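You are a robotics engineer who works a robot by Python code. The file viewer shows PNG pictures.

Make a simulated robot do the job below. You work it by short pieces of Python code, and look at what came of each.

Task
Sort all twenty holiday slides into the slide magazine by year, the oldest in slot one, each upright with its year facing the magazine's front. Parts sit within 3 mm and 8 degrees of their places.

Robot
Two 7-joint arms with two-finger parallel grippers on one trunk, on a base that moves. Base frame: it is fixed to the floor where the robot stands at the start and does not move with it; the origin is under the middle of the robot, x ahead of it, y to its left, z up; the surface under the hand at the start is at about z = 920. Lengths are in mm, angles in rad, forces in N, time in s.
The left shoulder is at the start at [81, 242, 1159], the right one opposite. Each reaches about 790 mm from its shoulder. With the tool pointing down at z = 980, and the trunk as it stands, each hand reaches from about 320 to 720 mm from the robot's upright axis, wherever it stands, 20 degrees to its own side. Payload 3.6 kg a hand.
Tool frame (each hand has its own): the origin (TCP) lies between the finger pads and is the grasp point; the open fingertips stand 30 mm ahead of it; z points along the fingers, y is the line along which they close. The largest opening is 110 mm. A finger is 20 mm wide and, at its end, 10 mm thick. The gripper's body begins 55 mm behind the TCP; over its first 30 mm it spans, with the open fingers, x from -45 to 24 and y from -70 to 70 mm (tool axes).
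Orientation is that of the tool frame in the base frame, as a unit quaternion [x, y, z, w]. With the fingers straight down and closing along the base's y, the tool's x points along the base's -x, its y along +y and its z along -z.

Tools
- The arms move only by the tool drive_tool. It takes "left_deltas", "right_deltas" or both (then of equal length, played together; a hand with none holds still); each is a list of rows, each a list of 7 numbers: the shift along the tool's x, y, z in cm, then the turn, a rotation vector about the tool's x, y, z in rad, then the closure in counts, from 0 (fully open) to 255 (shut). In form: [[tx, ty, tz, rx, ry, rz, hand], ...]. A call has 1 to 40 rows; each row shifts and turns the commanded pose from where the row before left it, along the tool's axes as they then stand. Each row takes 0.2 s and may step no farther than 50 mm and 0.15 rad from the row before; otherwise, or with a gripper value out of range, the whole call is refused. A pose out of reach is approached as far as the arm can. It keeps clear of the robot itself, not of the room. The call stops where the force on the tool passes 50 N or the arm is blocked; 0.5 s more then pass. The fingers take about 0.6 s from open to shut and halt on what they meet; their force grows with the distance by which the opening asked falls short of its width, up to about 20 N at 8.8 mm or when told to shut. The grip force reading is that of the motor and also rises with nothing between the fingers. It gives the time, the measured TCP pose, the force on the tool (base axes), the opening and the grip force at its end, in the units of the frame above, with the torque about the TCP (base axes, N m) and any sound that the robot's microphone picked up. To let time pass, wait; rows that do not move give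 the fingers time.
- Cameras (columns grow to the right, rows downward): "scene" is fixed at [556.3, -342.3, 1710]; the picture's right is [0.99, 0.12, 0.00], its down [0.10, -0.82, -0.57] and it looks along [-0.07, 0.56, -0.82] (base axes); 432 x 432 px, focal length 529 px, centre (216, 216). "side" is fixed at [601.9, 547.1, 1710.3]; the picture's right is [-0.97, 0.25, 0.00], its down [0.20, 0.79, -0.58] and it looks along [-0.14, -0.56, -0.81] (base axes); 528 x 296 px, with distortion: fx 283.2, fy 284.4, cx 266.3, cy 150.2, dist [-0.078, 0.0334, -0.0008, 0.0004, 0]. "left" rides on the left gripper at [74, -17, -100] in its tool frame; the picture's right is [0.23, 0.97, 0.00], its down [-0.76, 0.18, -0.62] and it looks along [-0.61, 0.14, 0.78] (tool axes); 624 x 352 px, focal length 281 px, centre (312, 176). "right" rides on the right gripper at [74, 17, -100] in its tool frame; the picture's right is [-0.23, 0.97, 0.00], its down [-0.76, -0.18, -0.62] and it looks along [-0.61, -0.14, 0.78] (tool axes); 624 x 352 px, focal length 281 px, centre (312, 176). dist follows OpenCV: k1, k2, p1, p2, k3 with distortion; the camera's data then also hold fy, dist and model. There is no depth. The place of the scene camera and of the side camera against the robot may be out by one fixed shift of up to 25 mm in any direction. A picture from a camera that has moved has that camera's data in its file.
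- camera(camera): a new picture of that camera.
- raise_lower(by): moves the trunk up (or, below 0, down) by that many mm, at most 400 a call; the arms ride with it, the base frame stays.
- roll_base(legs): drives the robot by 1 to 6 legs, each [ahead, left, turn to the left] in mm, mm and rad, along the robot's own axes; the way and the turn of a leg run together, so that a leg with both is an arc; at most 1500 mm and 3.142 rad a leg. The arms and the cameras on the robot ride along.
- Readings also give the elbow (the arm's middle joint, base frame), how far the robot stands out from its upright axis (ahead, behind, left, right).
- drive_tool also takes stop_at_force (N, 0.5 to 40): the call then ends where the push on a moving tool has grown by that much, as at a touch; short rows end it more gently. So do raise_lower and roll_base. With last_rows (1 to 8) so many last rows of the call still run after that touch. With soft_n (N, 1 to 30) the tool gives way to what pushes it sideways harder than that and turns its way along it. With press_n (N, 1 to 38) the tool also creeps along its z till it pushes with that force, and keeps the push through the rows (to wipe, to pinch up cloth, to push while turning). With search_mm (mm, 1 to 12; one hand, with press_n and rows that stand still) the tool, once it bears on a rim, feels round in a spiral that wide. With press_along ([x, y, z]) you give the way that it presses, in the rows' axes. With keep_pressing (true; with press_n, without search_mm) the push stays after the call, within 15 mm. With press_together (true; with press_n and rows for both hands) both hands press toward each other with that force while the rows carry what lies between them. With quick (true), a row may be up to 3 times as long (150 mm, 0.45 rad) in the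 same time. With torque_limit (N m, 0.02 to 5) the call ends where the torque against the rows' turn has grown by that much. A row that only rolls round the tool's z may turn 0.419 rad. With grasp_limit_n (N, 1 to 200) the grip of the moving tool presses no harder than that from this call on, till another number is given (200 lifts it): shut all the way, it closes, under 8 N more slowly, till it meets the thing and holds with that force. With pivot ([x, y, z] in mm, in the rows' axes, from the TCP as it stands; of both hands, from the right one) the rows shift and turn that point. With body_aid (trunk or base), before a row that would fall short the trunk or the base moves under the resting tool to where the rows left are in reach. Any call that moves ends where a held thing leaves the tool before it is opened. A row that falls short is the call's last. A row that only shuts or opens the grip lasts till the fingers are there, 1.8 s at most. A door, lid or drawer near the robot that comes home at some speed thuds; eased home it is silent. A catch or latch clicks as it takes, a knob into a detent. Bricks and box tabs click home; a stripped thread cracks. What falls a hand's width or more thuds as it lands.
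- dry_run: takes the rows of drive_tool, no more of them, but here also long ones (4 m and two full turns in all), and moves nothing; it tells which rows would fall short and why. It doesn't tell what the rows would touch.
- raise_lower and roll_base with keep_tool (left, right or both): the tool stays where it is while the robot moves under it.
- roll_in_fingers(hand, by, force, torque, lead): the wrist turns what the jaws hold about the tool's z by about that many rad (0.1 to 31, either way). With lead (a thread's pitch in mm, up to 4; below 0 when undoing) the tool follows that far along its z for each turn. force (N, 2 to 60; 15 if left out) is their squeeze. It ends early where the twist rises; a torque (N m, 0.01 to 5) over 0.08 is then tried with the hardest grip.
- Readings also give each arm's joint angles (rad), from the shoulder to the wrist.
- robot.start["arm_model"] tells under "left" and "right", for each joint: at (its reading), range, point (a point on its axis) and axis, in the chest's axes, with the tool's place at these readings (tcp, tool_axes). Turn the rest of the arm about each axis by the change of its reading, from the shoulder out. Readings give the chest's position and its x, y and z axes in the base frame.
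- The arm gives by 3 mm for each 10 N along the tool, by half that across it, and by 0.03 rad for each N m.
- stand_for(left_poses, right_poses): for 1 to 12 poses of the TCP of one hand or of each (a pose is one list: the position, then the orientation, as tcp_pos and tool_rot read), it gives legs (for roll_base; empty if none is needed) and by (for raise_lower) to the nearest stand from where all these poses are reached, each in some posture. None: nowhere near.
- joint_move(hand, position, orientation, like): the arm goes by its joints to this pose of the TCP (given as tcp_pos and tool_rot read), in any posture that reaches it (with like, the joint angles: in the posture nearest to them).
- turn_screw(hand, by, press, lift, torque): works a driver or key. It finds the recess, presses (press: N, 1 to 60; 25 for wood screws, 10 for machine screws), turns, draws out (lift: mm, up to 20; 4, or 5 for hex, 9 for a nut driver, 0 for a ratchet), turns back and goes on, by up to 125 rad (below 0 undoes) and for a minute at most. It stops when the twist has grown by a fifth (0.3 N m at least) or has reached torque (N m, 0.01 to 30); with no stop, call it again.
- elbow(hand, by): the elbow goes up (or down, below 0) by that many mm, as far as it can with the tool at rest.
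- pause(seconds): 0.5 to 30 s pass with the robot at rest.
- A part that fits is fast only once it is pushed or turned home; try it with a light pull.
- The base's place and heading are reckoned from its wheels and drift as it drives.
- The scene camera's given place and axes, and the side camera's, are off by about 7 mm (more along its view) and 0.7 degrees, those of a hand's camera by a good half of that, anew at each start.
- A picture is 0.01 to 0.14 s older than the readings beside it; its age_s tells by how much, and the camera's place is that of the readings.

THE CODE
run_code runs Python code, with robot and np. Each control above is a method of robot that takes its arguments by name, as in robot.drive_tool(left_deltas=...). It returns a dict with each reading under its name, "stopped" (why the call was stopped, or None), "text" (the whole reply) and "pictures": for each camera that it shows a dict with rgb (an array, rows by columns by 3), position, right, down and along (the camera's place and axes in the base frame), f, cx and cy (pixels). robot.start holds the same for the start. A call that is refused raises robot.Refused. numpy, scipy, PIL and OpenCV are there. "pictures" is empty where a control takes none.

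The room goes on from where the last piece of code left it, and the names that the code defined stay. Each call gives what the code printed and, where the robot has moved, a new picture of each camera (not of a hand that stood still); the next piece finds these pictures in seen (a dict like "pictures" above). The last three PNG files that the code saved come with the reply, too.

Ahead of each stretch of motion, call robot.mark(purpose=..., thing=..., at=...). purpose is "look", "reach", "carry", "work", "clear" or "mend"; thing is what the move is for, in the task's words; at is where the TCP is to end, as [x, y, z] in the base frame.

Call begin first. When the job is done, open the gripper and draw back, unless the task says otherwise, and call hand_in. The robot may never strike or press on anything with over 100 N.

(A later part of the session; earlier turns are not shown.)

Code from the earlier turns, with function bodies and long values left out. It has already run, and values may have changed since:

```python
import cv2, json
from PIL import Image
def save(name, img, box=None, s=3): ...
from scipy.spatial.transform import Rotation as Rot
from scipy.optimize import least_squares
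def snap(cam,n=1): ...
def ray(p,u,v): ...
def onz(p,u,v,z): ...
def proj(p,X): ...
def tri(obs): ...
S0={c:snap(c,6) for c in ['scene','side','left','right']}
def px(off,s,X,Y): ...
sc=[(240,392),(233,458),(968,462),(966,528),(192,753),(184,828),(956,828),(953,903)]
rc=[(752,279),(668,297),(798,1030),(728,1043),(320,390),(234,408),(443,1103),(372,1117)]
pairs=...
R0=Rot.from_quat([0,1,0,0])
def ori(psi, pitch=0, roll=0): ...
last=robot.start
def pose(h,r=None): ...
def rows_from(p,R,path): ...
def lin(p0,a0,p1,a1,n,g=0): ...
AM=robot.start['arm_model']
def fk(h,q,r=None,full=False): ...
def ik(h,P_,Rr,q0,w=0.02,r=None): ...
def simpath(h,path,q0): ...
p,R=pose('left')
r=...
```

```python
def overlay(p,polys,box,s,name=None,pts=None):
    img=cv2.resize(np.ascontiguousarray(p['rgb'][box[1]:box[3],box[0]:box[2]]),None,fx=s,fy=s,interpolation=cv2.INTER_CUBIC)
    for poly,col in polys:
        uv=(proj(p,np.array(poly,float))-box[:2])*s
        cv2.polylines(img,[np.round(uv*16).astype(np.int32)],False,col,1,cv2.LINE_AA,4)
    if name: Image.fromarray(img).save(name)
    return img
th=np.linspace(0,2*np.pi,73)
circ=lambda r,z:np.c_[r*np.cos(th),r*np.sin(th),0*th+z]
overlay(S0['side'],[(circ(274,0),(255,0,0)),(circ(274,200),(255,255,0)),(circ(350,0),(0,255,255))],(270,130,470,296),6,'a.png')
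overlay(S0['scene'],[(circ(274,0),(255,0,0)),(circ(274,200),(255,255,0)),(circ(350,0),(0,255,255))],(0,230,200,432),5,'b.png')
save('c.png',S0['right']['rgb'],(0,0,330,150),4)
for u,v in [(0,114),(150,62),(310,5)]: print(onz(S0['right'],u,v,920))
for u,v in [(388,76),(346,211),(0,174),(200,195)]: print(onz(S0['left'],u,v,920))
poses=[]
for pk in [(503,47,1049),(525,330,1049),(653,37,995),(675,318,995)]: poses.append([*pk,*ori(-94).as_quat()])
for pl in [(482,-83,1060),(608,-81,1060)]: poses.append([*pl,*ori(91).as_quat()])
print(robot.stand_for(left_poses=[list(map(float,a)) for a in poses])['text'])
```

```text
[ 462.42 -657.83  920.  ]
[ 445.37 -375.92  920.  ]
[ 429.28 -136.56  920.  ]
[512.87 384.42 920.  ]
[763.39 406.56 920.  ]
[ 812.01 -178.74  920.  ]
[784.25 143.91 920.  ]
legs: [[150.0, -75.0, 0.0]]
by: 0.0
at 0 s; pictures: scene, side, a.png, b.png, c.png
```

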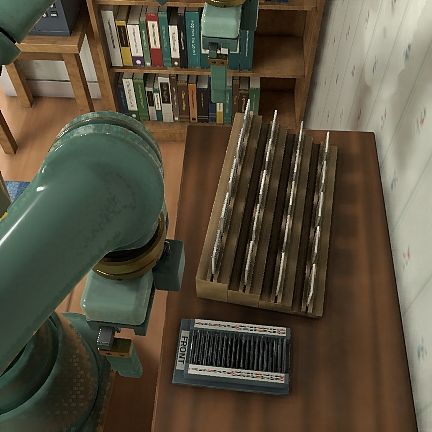

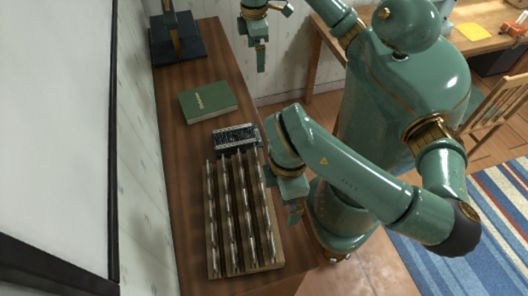

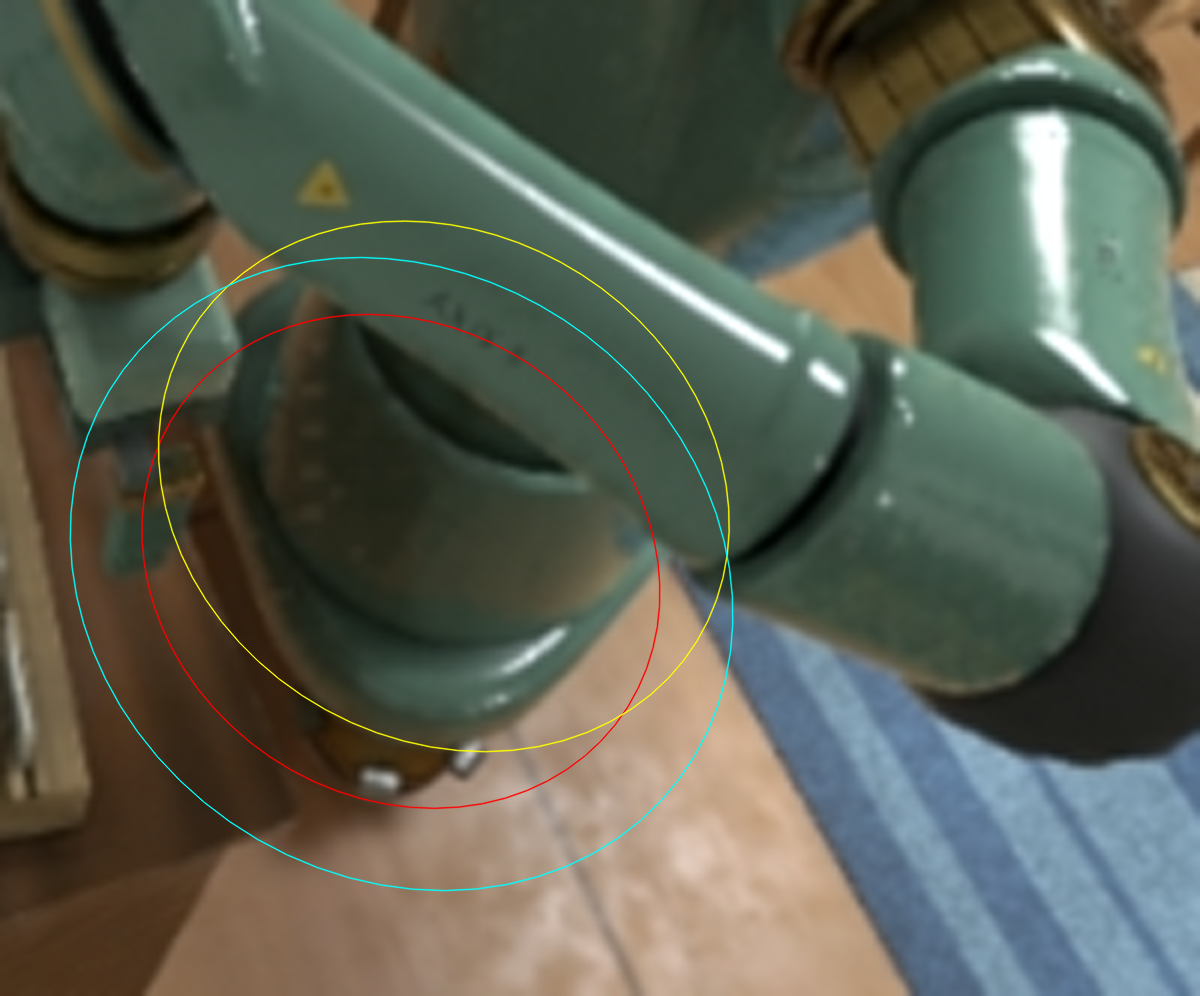

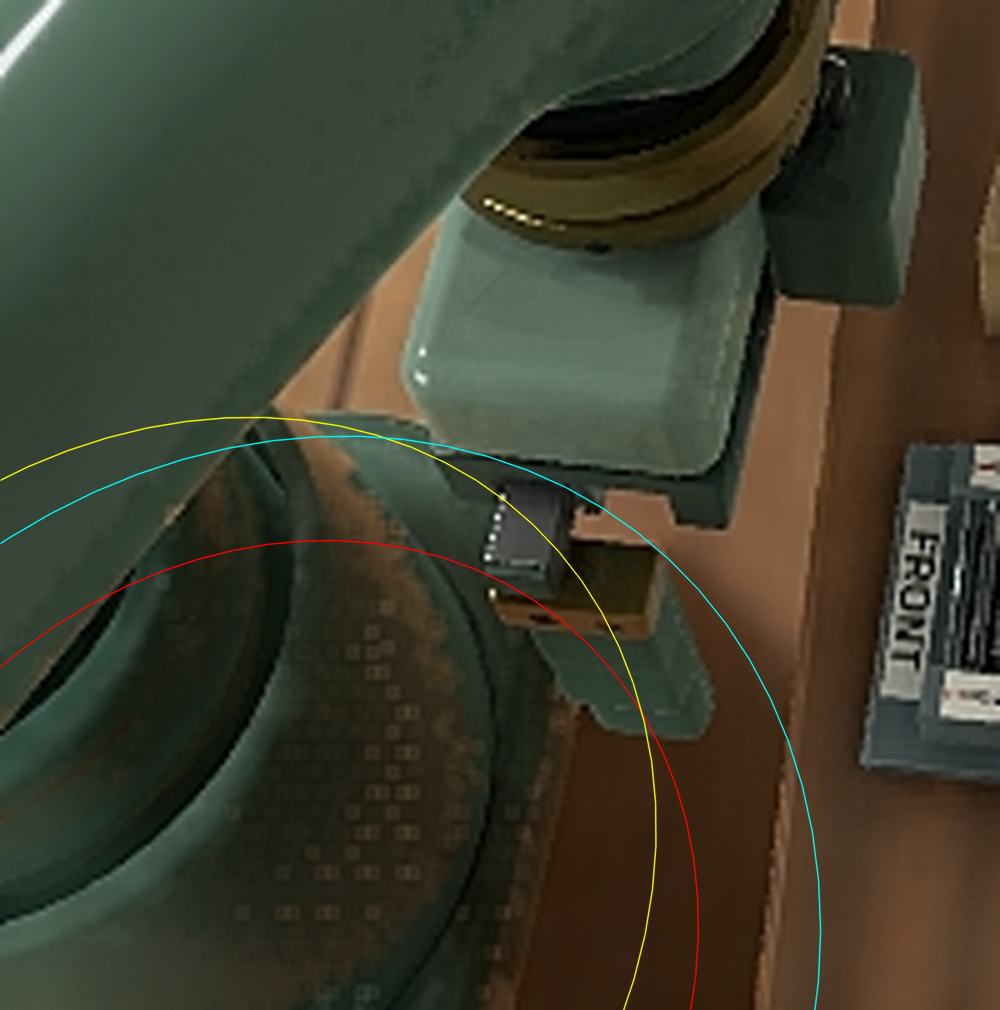

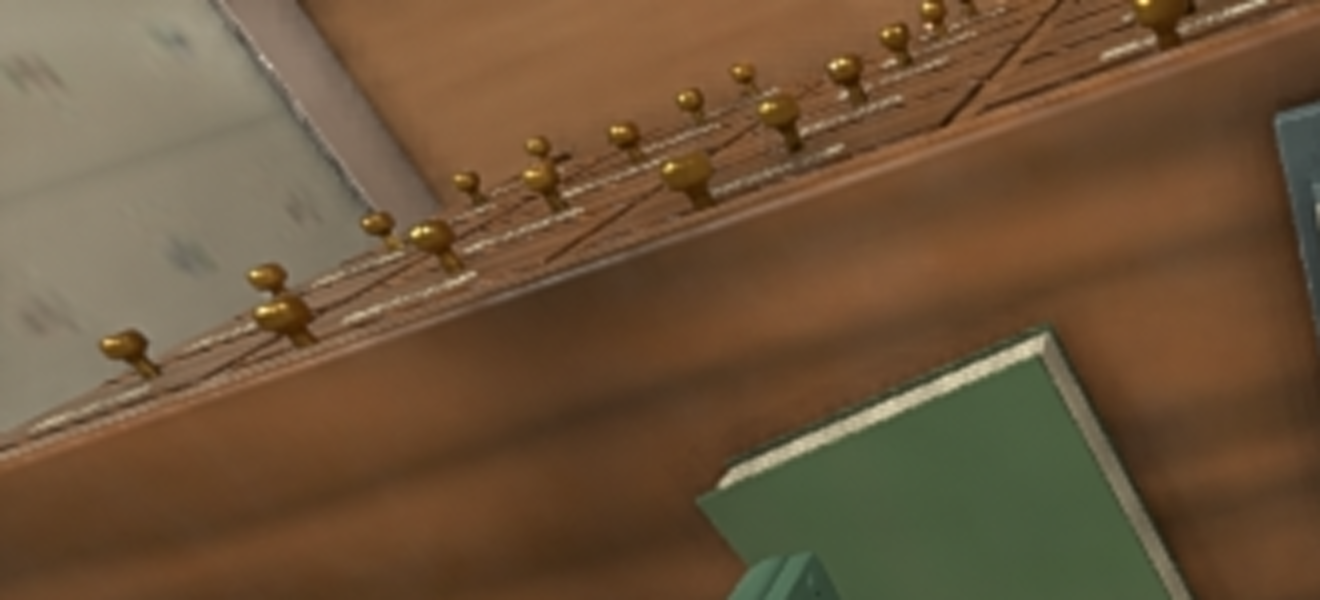

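```python
def virt(path,st):
    Rz=Rot.from_euler('z',st[2],degrees=True)
    return [(Rz.inv().apply(a-np.array([st[0],st[1],st[3]])),Rz.inv()*Q,g) for a,Q,g in path]
p,R=pose('left')
for st in [(0,-60,-30,0),(20,-80,-30,0),(20,-80,-30,100),(60,-120,-15,0)]:
    print('STAND',st)
    p0=Rot.from_euler('z',st[2],degrees=True).apply(p)+[st[0],st[1],st[3]]
    for lk in [(640,100,1045),(650,280,1045)]:
        path=virt(lin(p0,(st[2],0,0),lk,(-184,-25,0),12),st)
        print(' look',robot.dry_run(left_deltas=rows_from(p,R,path))['text'][:140])
    for (a0,a1) in [(-94,-269),(86,-89)]:
      for pick,place in [((503,47,1049),(482,-83,1015)),((525,330,1049),(608,-81,1015)),((653,37,995),(608,-81,1015)),((675,318,995),(482,-83,1015))]:
        up=np.add(pick,(0,0,50));up2=np.add(place,(0,0,60))
        path=lin(p0,(st[2],0,0),up,(a0,0,0),6)+lin(up,(a0,0,0),pick,(a0,0,0),2)+lin(pick,(a0,0,0),up,(a0,0,0),2)+lin(up,(a0,0,0),up2,(a1,0,0),10)+lin(up2,(a1,0,0),place,(a1,0,0),2)
        path=virt(path,st)
        r=robot.dry_run(left_deltas=rows_from(p,R,path))
        o=simpath('left',path,AM['left']['at'])
        print(' ',a0,pick,place,r['text'][:120]); print('      ',o[7],o[-1])
```

```text
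STAND (0, -60, -30, 0)
 look left hand would fall short: row 10, 11, 12 (row 10: joint 5 at its end (1 is at the shoulder); short by 8.0 mm and 0.122 rad; another postur
 look left hand would fall short: row 9, 10, 11, 12 (row 9: joint 5 at its end (1 is at the shoulder); short by 21.0 mm and 0.157 rad; another pos
  -94 (503, 47, 1049) (482, -83, 1015) every row is in reach
       [ 1.89  1.35 -1.44  2.19  2.55 -2.22  0.53  0.  ] [ 1.32  0.8  -0.89  2.09  2.69 -2.75 -1.8   0.  ]
  -94 (525, 330, 1049) (608, -81, 1015) left hand would fall short: row 4, 5, 6, 7, 8, 9, 10, 11, 12, 13 (row 4: joint 1, 5 at its end (1 is at the shoulder); s
       [ 1.62  1.99 -1.24  1.85  2.46 -2.2  -0.46  0.  ] [ 1.34  0.71 -0.79  1.6   2.54 -2.86 -2.19  0.  ]
  -94 (653, 37, 995) (608, -81, 1015) every row is in reach
       [ 1.57  1.1  -1.24  1.56  2.24 -2.17  0.08  0.  ] [ 1.34  0.71 -0.79  1.6   2.54 -2.86 -2.19  0.  ]
  -94 (675, 318, 995) (482, -83, 1015) every row is in reach
       [ 1.81  1.51 -1.55  1.2   2.22 -2.03 -0.74  0.  ] [ 1.59  0.9  -1.22  2.09  2.43 -2.29 -2.16  0.  ]
  86 (503, 47, 1049) (482, -83, 1015) left hand would fall short: row 6, 7, 8, 9, 10, 11 (row 6: joint 1, 3, 7 at its end (1 is at the shoulder); short by 22.
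       [ 2.79  1.17 -2.57  2.03  2.52 -1.68  3.   48.38] [ 2.12  0.91 -1.86  2.09  2.32 -1.77  0.66  0.  ]
  86 (525, 330, 1049) (608, -81, 1015) left hand would fall short: row 3, 4, 5, 6, 7, 8, 9, 10, 11, 12, 13 (row 3: joint 1, 5 at its end (1 is at the shoulder)
       [ 1.35  2.03 -1.1   1.85  2.43 -2.    2.55  0.  ] [ 1.34  0.71 -0.79  1.6   2.54 -2.86  0.95  0.  ]
  86 (653, 37, 995) (608, -81, 1015) every row is in reach
       [ 2.22  1.05 -2.16  1.56  2.32 -1.69  2.96  0.  ] [ 1.8   0.86 -1.5   1.6   2.31 -2.07  0.42  0.  ]
  86 (675, 318, 995) (482, -83, 1015) every row is in reach
       [ 2.3   1.5  -2.1   1.2   2.24 -1.98  2.37  0.  ] [ 1.97  0.93 -1.69  2.09  2.34 -1.9   0.74  0.  ]
STAND (20, -80, -30, 0)
 look left hand would fall short: row 10, 11, 12 (row 10: joint 5 at its end (1 is at the shoulder); short by 10.0 mm and 0.122 rad; another postu
 look left hand would fall short: row 9, 10, 11, 12 (row 9: joint 3, 5 at its end (1 is at the shoulder); short by 16.0 mm and 0.122 rad; another 
  -94 (503, 47, 1049) (482, -83, 1015) every row is in reach
       [ 1.97  1.43 -1.5   2.28  2.57 -2.21  0.53  0.  ] [ 1.32  0.88 -0.9   2.2   2.66 -2.66 -1.82  0.  ]
  -94 (525, 330, 1049) (608, -81, 1015) left hand would fall short: row 3, 4, 5, 6, 7, 8, 9, 10, 11, 12, 13, 14 (row 3: joint 1, 5 at its end (1 is at the shoul
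       [ 1.82  2.04 -1.35  1.87  2.51 -2.37 -0.4   0.  ] [ 1.31  0.8  -0.81  1.73  2.56 -2.8  -2.17  0.  ]
  -94 (653, 37, 995) (608, -81, 1015) every row is in reach
       [ 1.59  1.19 -1.29  1.67  2.26 -2.12  0.08  0.  ] [ 1.3   0.79 -0.78  1.73  2.6  -2.86 -2.12  0.  ]
  -94 (675, 318, 995) (482, -83, 1015) every row is in reach
       [ 1.94  1.59 -1.68  1.27  2.22 -2.04 -0.75  0.  ] [ 1.71  0.99 -1.36  2.2   2.41 -2.14 -2.2   0.  ]
  86 (503, 47, 1049) (482, -83, 1015) left hand would fall short: row 5, 6, 7, 8, 9, 10, 11, 12 (row 5: joint 1, 7 at its end (1 is at the shoulder); short by
       [ 2.83  1.27 -2.57  2.08  2.53 -1.77  3.   61.94] [ 2.16  0.97 -1.89  2.2   2.32 -1.76  0.7   0.  ]
  86 (525, 330, 1049) (608, -81, 1015) left hand would fall short: row 3, 4, 5, 6, 7, 8, 9, 10, 11, 12, 13, 14 (row 3: joint 1, 5 at its end (1 is at the shoul
       [ 1.5   2.09 -1.2   1.87  2.44 -2.09  2.55  0.  ] [ 1.3   0.79 -0.78  1.73  2.6  -2.86  1.02  0.  ]
  86 (653, 37, 995) (608, -81, 1015) every row is in reach
       [ 2.36  1.12 -2.31  1.67  2.31 -1.65  2.96  0.  ] [ 1.92  0.94 -1.66  1.73  2.32 -1.96  0.4   0.  ]
  86 (675, 318, 995) (482, -83, 1015) every row is in reach
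       [ 2.39  1.59 -2.11  1.27  2.22 -2.06  2.4   0.  ] [ 2.04  0.99 -1.74  2.2   2.34 -1.86  0.76  0.  ]
STAND (20, -80, -30, 100)
 look every row is in reach
 look every row is in reach
  -94 (503, 47, 1049) (482, -83, 1015) every row is in reach
       [ 1.72  1.46 -1.62  2.31  2.1  -1.84  0.32  0.  ] [ 1.29  0.97 -1.23  2.2   2.05 -2.08 -2.29  0.  ]
  -94 (525, 330, 1049) (608, -81, 1015) every row is in reach
       [ 2.68  2.22 -2.01  1.9   2.45 -2.86 -0.12  0.  ] [ 2.05  0.86 -2.17  1.73  2.12 -1.4  -2.99  0.  ]
  -94 (653, 37, 995) (608, -81, 1015) every row is in reach
       [ 1.44  1.18 -1.41  1.65  1.99 -1.76 -0.11  0.  ] [ 1.2   0.86 -0.99  1.73  2.03 -2.21 -2.66  0.  ]
  -94 (675, 318, 995) (482, -83, 1015) every row is in reach
       [ 1.78  1.56 -1.86  1.24  2.13 -1.59 -0.98  0.  ] [ 1.66  0.99 -1.67  2.2   1.98 -1.76 -2.41  0.  ]
  86 (503, 47, 1049) (482, -83, 1015) left hand would fall short: row 6, 7, 8, 9, 10, 11 (row 6: joint 3, 7 at its end (1 is at the shoulder); short by 42.0 m
       [ 2.56  1.41 -2.57  2.17  2.16 -1.55  3.   45.75] [ 2.    0.93 -2.07  2.2   1.96 -1.48  0.64  0.  ]
  86 (525, 330, 1049) (608, -81, 1015) every row is in reach
       [ 2.59  2.2  -1.99  1.9   2.32 -2.66  2.86  0.  ] [ 2.05  0.86 -2.17  1.73  2.12 -1.4   0.15  0.  ]
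  86 (653, 37, 995) (608, -81, 1015) every row is in reach
       [ 1.97  1.14 -2.11  1.65  2.07 -1.47  2.92  0.  ] [ 1.7   0.94 -1.68  1.73  2.05 -1.72  0.29  0.  ]
  86 (675, 318, 995) (482, -83, 1015) every row is in reach
       [ 2.08  1.56 -2.17  1.24  2.13 -1.58  2.16  0.  ] [ 1.88  0.96 -1.92  2.2   1.96 -1.59  0.67  0.  ]
STAND (60, -120, -15, 0)
 look left hand would fall short: row 10, 11, 12 (row 10: joint 5 at its end (1 is at the shoulder); short by 6.0 mm and 0.14 rad; another posture
 look left hand would fall short: row 9, 10, 11, 12 (row 9: joint 5 at its end (1 is at the shoulder); short by 11.0 mm and 0.14 rad; another post
  -94 (503, 47, 1049) (482, -83, 1015) every row is in reach
       [ 1.77  1.15 -1.3   2.24  2.57 -2.25  0.54  0.  ] [ 1.39  0.61 -1.01  2.16  2.7  -2.73 -1.8   0.  ]
  -94 (525, 330, 1049) (608, -81, 1015) left hand would fall short: row 5, 6 (row 5: joint 1, 5 at its end (1 is at the shoulder); short by 18.0 mm and 0.07 rad
       [ 1.32  1.79 -0.98  1.84  2.45 -2.14 -0.55  0.  ] [ 1.39  0.52 -0.91  1.68  2.58 -2.86 -2.16  0.  ]
  -94 (653, 37, 995) (608, -81, 1015) every row is in reach
       [ 1.51  0.87 -1.15  1.62  2.27 -2.29  0.16  0.  ] [ 1.39  0.52 -0.91  1.68  2.58 -2.86 -2.16  0.  ]
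  -94 (675, 318, 995) (482, -83, 1015) every row is in reach
       [ 1.53  1.27 -1.18  1.22  2.19 -2.14 -0.71  0.  ] [ 1.4   0.61 -1.02  2.16  2.68 -2.7  -1.82  0.  ]
  86 (503, 47, 1049) (482, -83, 1015) left hand would fall short: row 6, 7, 8, 9, 10 (row 6: joint 1, 3, 7 at its end (1 is at the shoulder); short by 4.0 mm 
       [ 2.81  0.92 -2.57  2.19  2.49 -1.45  3.   14.36] [ 2.06  0.71 -1.77  2.16  2.32 -1.75  0.66  0.  ]
  86 (525, 330, 1049) (608, -81, 1015) left hand would fall short: row 5, 6 (row 5: joint 1, 5 at its end (1 is at the shoulder); short by 18.0 mm and 0.087 ra
       [ 1.26  1.8  -0.93  1.84  2.44 -2.11  2.57  0.  ] [ 1.39  0.52 -0.91  1.68  2.58 -2.86  0.98  0.  ]
  86 (653, 37, 995) (608, -81, 1015) every row is in reach
       [ 2.18  0.85 -2.11  1.62  2.33 -1.62  2.91  0.  ] [ 1.73  0.65 -1.41  1.68  2.32 -2.14  0.48  0.  ]
  86 (675, 318, 995) (482, -83, 1015) every row is in reach
       [ 2.14  1.27 -2.03  1.22  2.3  -1.86  2.28  0.  ] [ 1.87  0.72 -1.55  2.16  2.35 -1.96  0.79  0.  ]
at 0 s; pictures: scene, side
```

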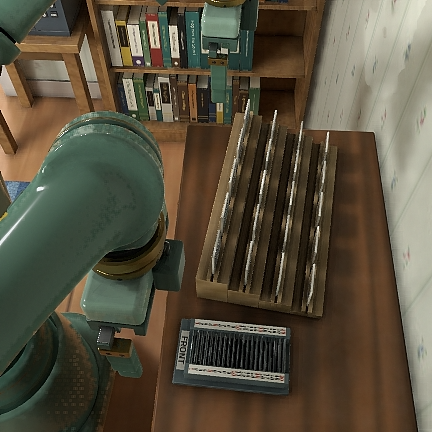

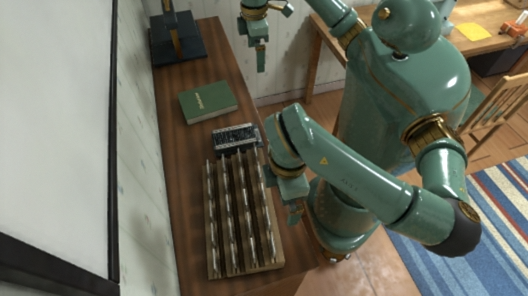

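```python
def onplane(p,u,v,P0,n):
    d=ray(p,u,v); return p['position']+d*((np.array(P0)-p['position'])@n)/(d@n)
nw=np.array([1,0.08,0])
for u,v in [(103,2),(112,150),(121,290),(108,280),(0,235)]:
    print(onplane(S0['side'],u,v,(790,144,920),nw),onplane(S0['side'],u,v,(765,144,920),nw))
for u,v in [(152,70),(165,200),(180,290),(318,262)]: print(onz(S0['side'],u,v,920))
# nominal slide model
yaw=np.arctan(0.073); ea=np.array([np.sin(yaw),np.cos(yaw),0]); en=np.array([np.cos(yaw),-np.sin(yaw),0])
def top0(i,j): return np.array([502.6,47.5,1030])+ea*70*j+en*50*i-np.array([0,0,18*i])
def quad(c,w=25,h=50,ea=ea): return [c-ea*w,c+ea*w,c+ea*w-[0,0,h],c-ea*w-[0,0,h],c-ea*w]
polys=[(quad(top0(i,j)),(255,0,0)) for i in range(4) for j in range(5)]
overlay(S0['left'],polys,(0,0,420,220),4,'a.png')
pl,Rl=pose('left')
CAMt=Rl.inv().apply(S0['left']['position']-pl); CAMR=Rl.inv().as_matrix()@np.c_[S0['left']['right'],S0['left']['down'],S0['left']['along']]
print(CAMt,CAMR)
def vcam(P_,Rr,t=None,M=None):
    t=CAMt if t is None else t; M=CAMR if M is None else M
    A=Rr.as_matrix()@M
    return dict(position=np.array(P_)+Rr.apply(t),right=A[:,0],down=A[:,1],along=A[:,2],f=281.1,cx=312.,cy=176.,rgb=S0['left']['rgb'])
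ims=[]
for P_,a in [((625,110,1050),(-184,-25,0)),((615,245,1050),(-184,-25,0)),((590,180,1070),(-184,-20,0)),((640,180,1035),(-184,-15,0))]:
    c=vcam(P_,ori(*a)); print(c['position'])
    ims.append(overlay(c,[(quad(top0(i,j),h=12),[(255,0,0),(0,255,0),(0,255,255),(255,255,0)][i]) for i in range(4) for j in range(5)],(0,0,624,352),1))
Image.fromarray(np.vstack([np.hstack(ims[:2]),np.hstack(ims[2:])])).save('b.png')
```

```text
[ 818.04 -206.56 1380.18] [ 783.37  -85.67 1433.13]
[ 783.62  223.72 1336.28] [ 754.47  275.59 1396.28]
[ 765.94  444.74 1325.31] [ 739.63  461.16 1387.07]
[ 766.37  439.39 1360.58] [ 739.99  456.67 1416.68]
[ 766.2   441.51 1523.25] [ 739.84  458.45 1553.26]
[ 841.22 -544.    920.  ]
[810.79 103.55 920.  ]
[787.51 372.36 920.  ]
[417.91 392.9  920.  ]
[  74.16  -18.15 -100.4 ] [[ 0.23 -0.76 -0.61]
 [ 0.97  0.18  0.14]
 [ 0.   -0.62  0.78]]
[ 735.65  120.46 1109.65]
[ 725.65  255.46 1109.65]
[ 695.04  190.85 1138.98]
[ 738.65  191.29 1112.78]
at 0 s; pictures: a.png, b.png
```

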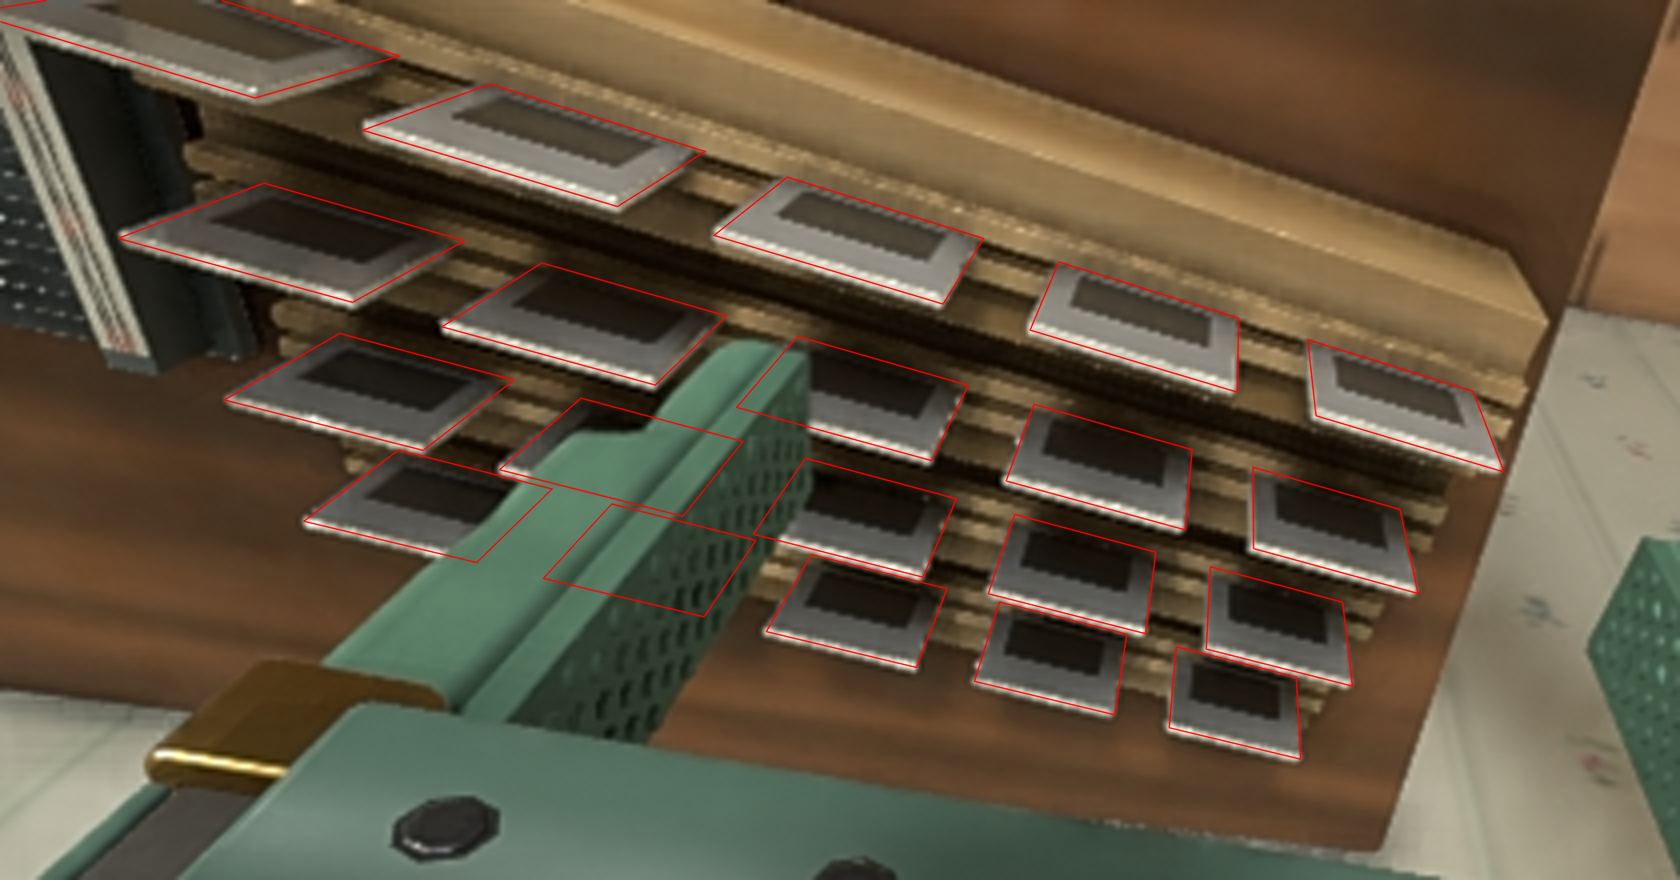

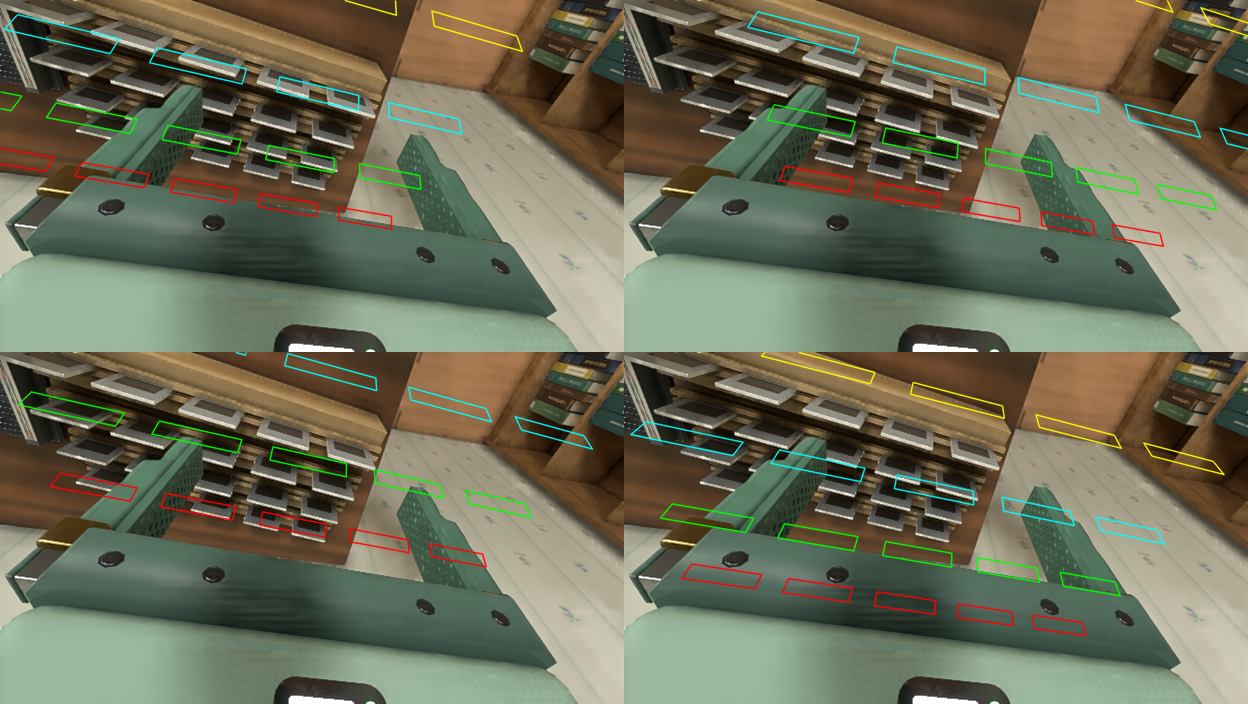

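```python
robot.mark(purpose="reach",thing="holiday slides",at=[487,278,1266])
last=robot.raise_lower(by=80)
print(last['text'])
```

```text
t: 1.6
left_tcp_pos: [488.4, 278.7, 1265.9]
left_tool_rot: [0.0, 1.0, 0.001, 0.0]
left_force: [0.0, -0.3, -0.2]
left_ft_torque: [-0.02, 0.02, -0.01]
left_opening: 110.0
left_grip_force: 0.0
left_joint angles: [2.4, 0.745, -1.965, 1.482, 2.824, -2.164, 1.429]
left_elbow: [247.5, 431.7, 1394.6]
right_tcp_pos: [455.3, -140.1, 1315.5]
right_tool_rot: [-0.001, 1.0, 0.0, -0.004]
right_force: [-0.4, 0.1, -0.1]
right_ft_torque: [0.0, 0.03, 0.0]
right_opening: 110.2
right_grip_force: 0.1
right_joint angles: [2.452, 0.456, -1.854, 1.44, -1.662, 2.182, -2.962]
right_elbow: [271.9, -354.5, 1435.9]
trunk travel left (down, up): [-355.0, 408.0]
robot x, y, heading: [0.5, -2.2, -0.001]
stands out: [538.0, 274.0, 509.0, 427.0]
chest position: [38.8, -0.1, 1239.6]
chest axes: [[0.9944, 0.0, -0.1055], [0.0, 1.0, -0.0002], [0.1055, 0.0002, 0.9944]]
at 2 s; pictures: scene, right, left, side
```

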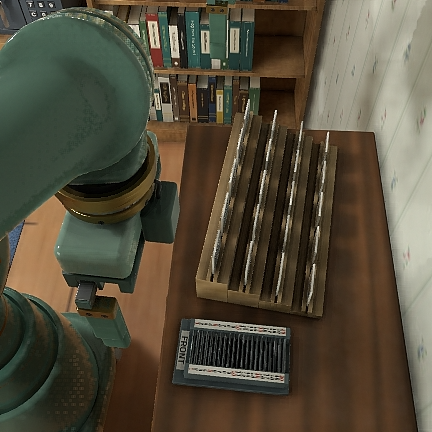

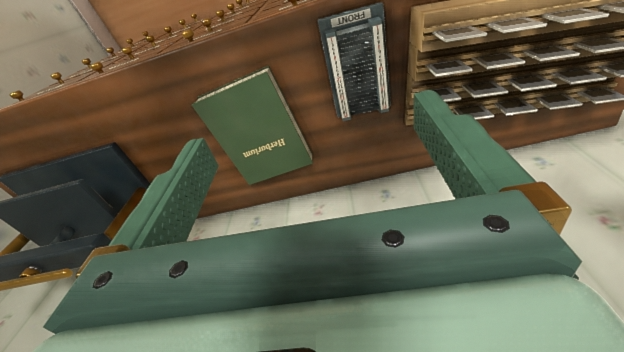

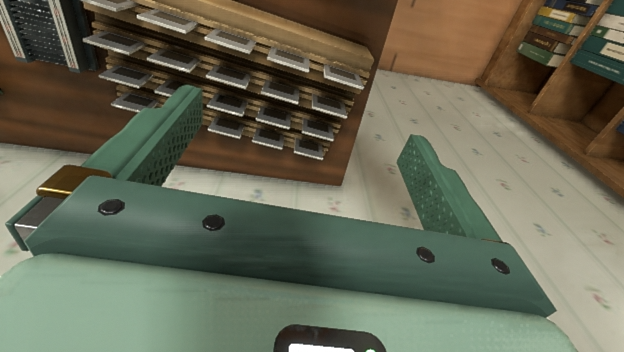

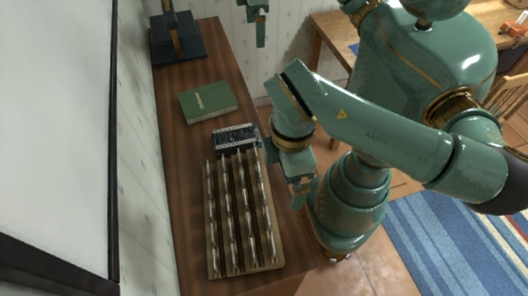

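```python
S1={c:snap(c,4) for c in ['left','right']}; S1r=last
p,R=pose('left')
for st in [(50,-70,-20,0),(40,-50,-25,0)]:
    print('STAND',st)
    p0=Rot.from_euler('z',st[2],degrees=True).apply(p)+[st[0],st[1],st[3]]
    for lk,pt in [((640,100,1045),-25),((640,280,1045),-25),((660,180,1025),-15)]:
        path=virt(lin(p0,(st[2],0,0),lk,(-184,pt,0),12),st)
        print(' look',robot.dry_run(left_deltas=rows_from(p,R,path))['text'][:140])
    a0,a1=-94,-269
    for pick,place in [((503,47,1049),(482,-83,1015)),((525,330,1049),(608,-81,1015)),((653,37,995),(608,-81,1015)),((675,318,995),(482,-83,1015))]:
        up=np.add(pick,(0,0,50));up2=np.add(place,(0,0,60))
        path=lin(p0,(st[2],0,0),up,(a0,0,0),6)+lin(up,(a0,0,0),pick,(a0,0,0),2)+lin(pick,(a0,0,0),up,(a0,0,0),2)+lin(up,(a0,0,0),up2,(a1,0,0),10)+lin(up2,(a1,0,0),place,(a1,0,0),2)
        path+=lin(place,(a1,0,0),up2,(a1,0,0),1)+lin(up2,(a1,0,0),up,(a0,0,0),10)
        path=virt(path,st)
        r=robot.dry_run(left_deltas=rows_from(p,R,path))
        print(' ',a0,pick,place,r['text'][:220])
```

```text
STAND (50, -70, -20, 0)
 look every row is in reach
 look every row is in reach
 look every row is in reach
  -94 (503, 47, 1049) (482, -83, 1015) every row is in reach
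  -94 (525, 330, 1049) (608, -81, 1015) every row is in reach
  -94 (653, 37, 995) (608, -81, 1015) every row is in reach
  -94 (675, 318, 995) (482, -83, 1015) every row is in reach
STAND (40, -50, -25, 0)
 look every row is in reach
 look every row is in reach
 look every row is in reach
  -94 (503, 47, 1049) (482, -83, 1015) every row is in reach
  -94 (525, 330, 1049) (608, -81, 1015) every row is in reach
  -94 (653, 37, 995) (608, -81, 1015) every row is in reach
  -94 (675, 318, 995) (482, -83, 1015) every row is in reach
at 2 s; pictures: scene, side
```

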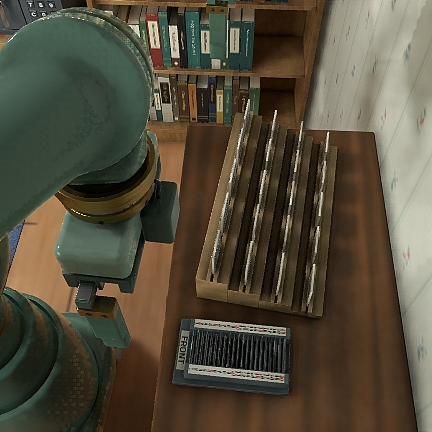

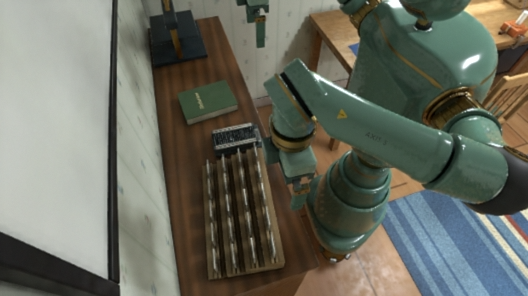

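```python
robot.mark(purpose="reach",thing="holiday slides",at=[601,20,1266])
last=robot.roll_base(legs=[[55,-55,-0.37]])
print(last['text'])
S2={c:snap(c,4) for c in ['left','right']}; S2r=last
for h in ['left','right']:
    p,R=pose(h); c=S2[h]
    print(R.inv().apply(c['position']-p), (R.inv().as_matrix()@np.c_[c['right'],c['down'],c['along']]).round(4).tolist())
    p,R=pose(h,S1r); c=S1[h]
    print(R.inv().apply(c['position']-p), (R.inv().as_matrix()@np.c_[c['right'],c['down'],c['along']]).round(4).tolist())
print(last['left_tcp_pos'],last['left_tool_rot'])
overlay(S2['left'],polys,(0,0,624,230),2.5,'a.png');
```

```text
t: 3.4
left_tcp_pos: [599.6, 18.5, 1266.6]
left_tool_rot: [0.182, 0.983, 0.001, 0.001]
left_force: [-0.3, -0.4, -0.1]
left_ft_torque: [0.0, -0.02, -0.01]
left_opening: 110.0
left_grip_force: 0.0
left_joint angles: [2.4, 0.745, -1.965, 1.482, 2.826, -2.164, 1.429]
left_elbow: [434.5, 248.3, 1392.9]
right_tcp_pos: [416.8, -360.5, 1315.9]
right_tool_rot: [0.183, 0.983, 0.001, -0.003]
right_force: [-0.5, -0.8, -0.2]
right_ft_torque: [0.0, -0.01, -0.02]
right_opening: 110.2
right_grip_force: 0.1
right_joint angles: [2.454, 0.457, -1.855, 1.442, -1.662, 2.183, -2.964]
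right_elbow: [169.6, -492.1, 1434.7]
trunk travel left (down, up): [-353.0, 410.0]
robot x, y, heading: [41.4, -64.5, -0.372]
stands out: [537.0, 326.0, 508.0, 429.0]
chest position: [80.3, -78.6, 1239.3]
chest axes: [[0.9279, -0.3577, -0.1048], [0.3598, 0.933, 0.0006], [0.0976, -0.0382, 0.9945]]
[ 75.12 -17.39 -99.66] [[0.2267, -0.7615, -0.6072], [0.9739, 0.1782, 0.1402], [0.0013, -0.6232, 0.7821]]
[ 73.   -18.   -99.84] [[0.2283, -0.7611, -0.6072], [0.9736, 0.1792, 0.1414], [0.0012, -0.6233, 0.7819]]
[ 74.62  17.42 -99.72] [[-0.2273, -0.7606, -0.6082], [0.9737, -0.1769, -0.1428], [0.0011, -0.6246, 0.7809]]
[ 75.46  17.75 -99.3 ] [[-0.2281, -0.7609, -0.6075], [0.9735, -0.1792, -0.1412], [-0.0014, -0.6236, 0.7818]]
[599.6, 18.5, 1266.6] [0.182, 0.983, 0.001, 0.001]
at 3 s; pictures: scene, right, left, side, a.png
```

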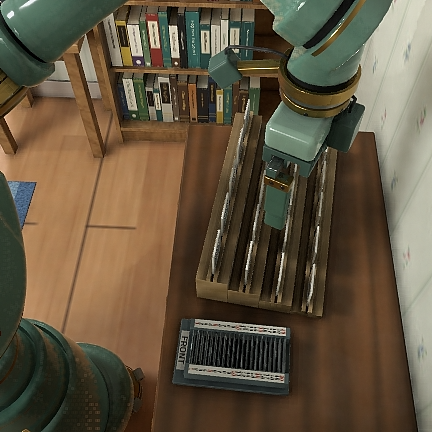

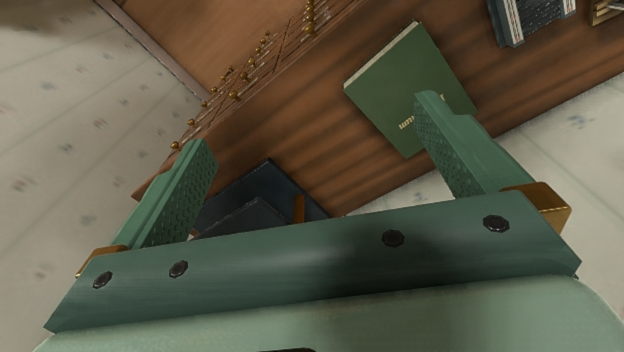

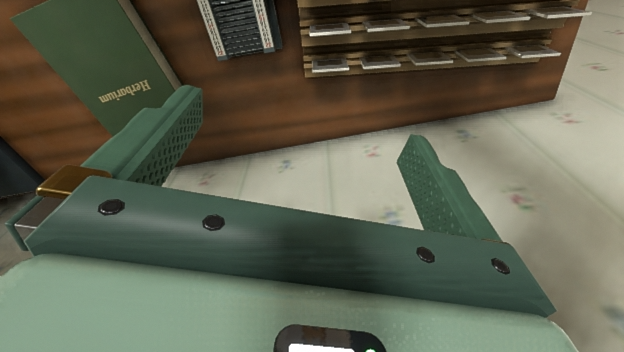

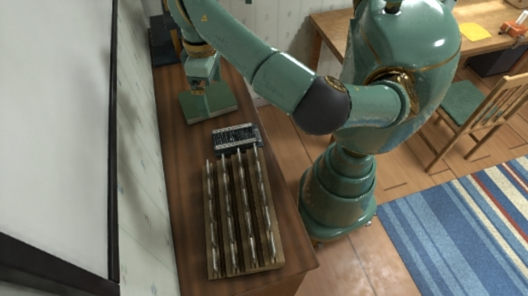

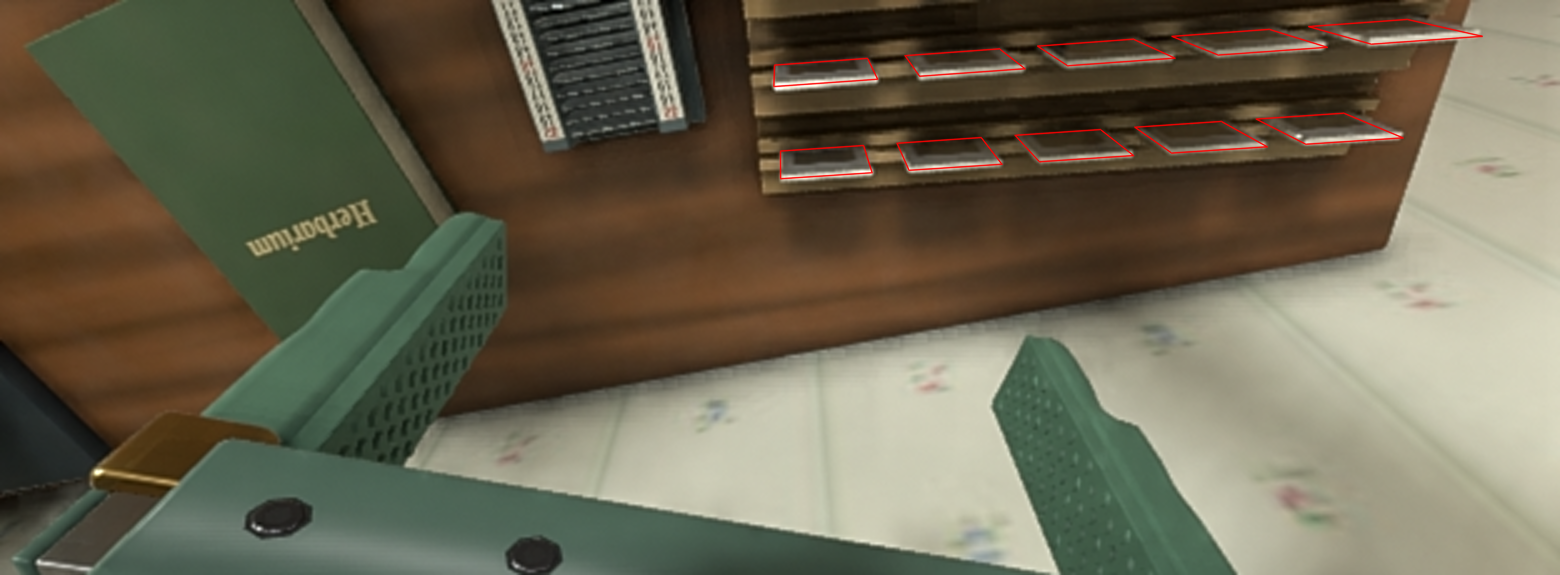

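```python
from scipy.interpolate import PchipInterpolator
def cnt(w): return float(np.clip(255*(1-w/110.),0,255))
def timed(fn,vmax=40.,wmax=0.145,ramp=3,endramp=None,N=600):
    # fn(s)->(pos,angles,grip) for s in 0..1 ; resample to rows under step limits with soft start/stop
    endramp=ramp if endramp is None else endramp
    ss=np.linspace(0,1,N+1); L=[fn(s) for s in ss]
    P_=np.array([l[0] for l in L]); Q=Rot.concatenate([ori(*l[1]) for l in L])
    vm=np.array([vmax(s) if callable(vmax) else vmax for s in ss[1:]])
    c=np.maximum(np.linalg.norm(np.diff(P_,axis=0),axis=1)/vm,(Q[:-1].inv()*Q[1:]).magnitude()/wmax)+1e-9
    C=np.r_[0,np.cumsum(c)]
    n=1
    while True:
        k=np.arange(1,n+1); w=np.minimum(1,np.minimum(k/max(ramp,1),(n+1-k)/max(endramp,1)))
        if w.sum()>=C[-1]: break
        n+=1
    u=np.cumsum(w)/w.sum()*C[-1]
    out=[]
    for s in np.interp(u,C,ss):
        a,b,g=fn(min(s,1.)); out.append((np.array(a,float),ori(*b),g))
    return out
LOG=[]
p,R=pose('left'); 
cmd=dict(p=p,R=R,a=np.array([-21.,0,0]),g=0.)
def go(path,a_end,show=True,**kw):
    global last
    rows=rows_from(cmd['p'],cmd['R'],path)
    last=robot.drive_tool(left_deltas=rows,**kw)
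    cmd.update(p=path[-1][0],R=path[-1][1],a=np.array(a_end,float),g=path[-1][2])
    p,R=pose('left')
    e=p-cmd['p']; er=(R*cmd['R'].inv()).as_rotvec()
    if show or last['stopped']: print('t',last['t'],'rows',len(rows),'stopped',last['stopped'],'err',e,np.degrees(er),'F',last['left_force'],'open',last['left_opening'],last['left_grip_force'],'q',last['left_joint angles'])
    for ln in last['text'].split('\n'):
        if any(w in ln for w in ['sound','heard','short','thud','click']): print('  !!',ln)
    return last
def shot(name,n=4):
    c=snap('left',n); c.update(name=name,tcp=pose('left')[0],rot=pose('left')[1],cp=cmd['p'].copy(),cR=cmd['R'],q=np.array(last['left_joint angles']),r={k:v for k,v in last.items() if k!='pictures'})
    LOG.append(c); return c
def straight(p1,a1,g1=None,**kw):
    p0,a0,g0=cmd['p'].copy(),cmd['a'].copy(),cmd['g']; p1=np.array(p1,float);a1=np.array(a1,float); g1=g0 if g1 is None else g1
    return timed(lambda s:(p0+(p1-p0)*s,a0+(a1-a0)*s,g0+(g1-g0)*s),**kw)
T=(600,105,1058);A=(-184,-24,0)
path=straight(T,A,cnt(18))
print(len(path),robot.dry_run(left_deltas=rows_from(cmd['p'],cmd['R'],path))['text'])
print(np.max([vcam(a,b)['position'][0] for a,b,g in path]))
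robot.mark(purpose="look",thing="years on the holiday slides",at=list(T))
go(path,A)
L1=shot('L1',6)
overlay(L1,[],(0,0,624,240),3,'a.png');
```

```text
22 every row is in reach
709.5898587087324
t 8.7 rows 22 stopped None err [-1.6  0.6 -0.2] [-0.04  0.15 -0.09] F [-0.2, 1.0, 0.4] open 18.3 0.2 q [1.569, 0.96, -1.433, 1.417, 2.765, -2.47, -1.375]
at 9 s; pictures: scene, left, side, a.png
```

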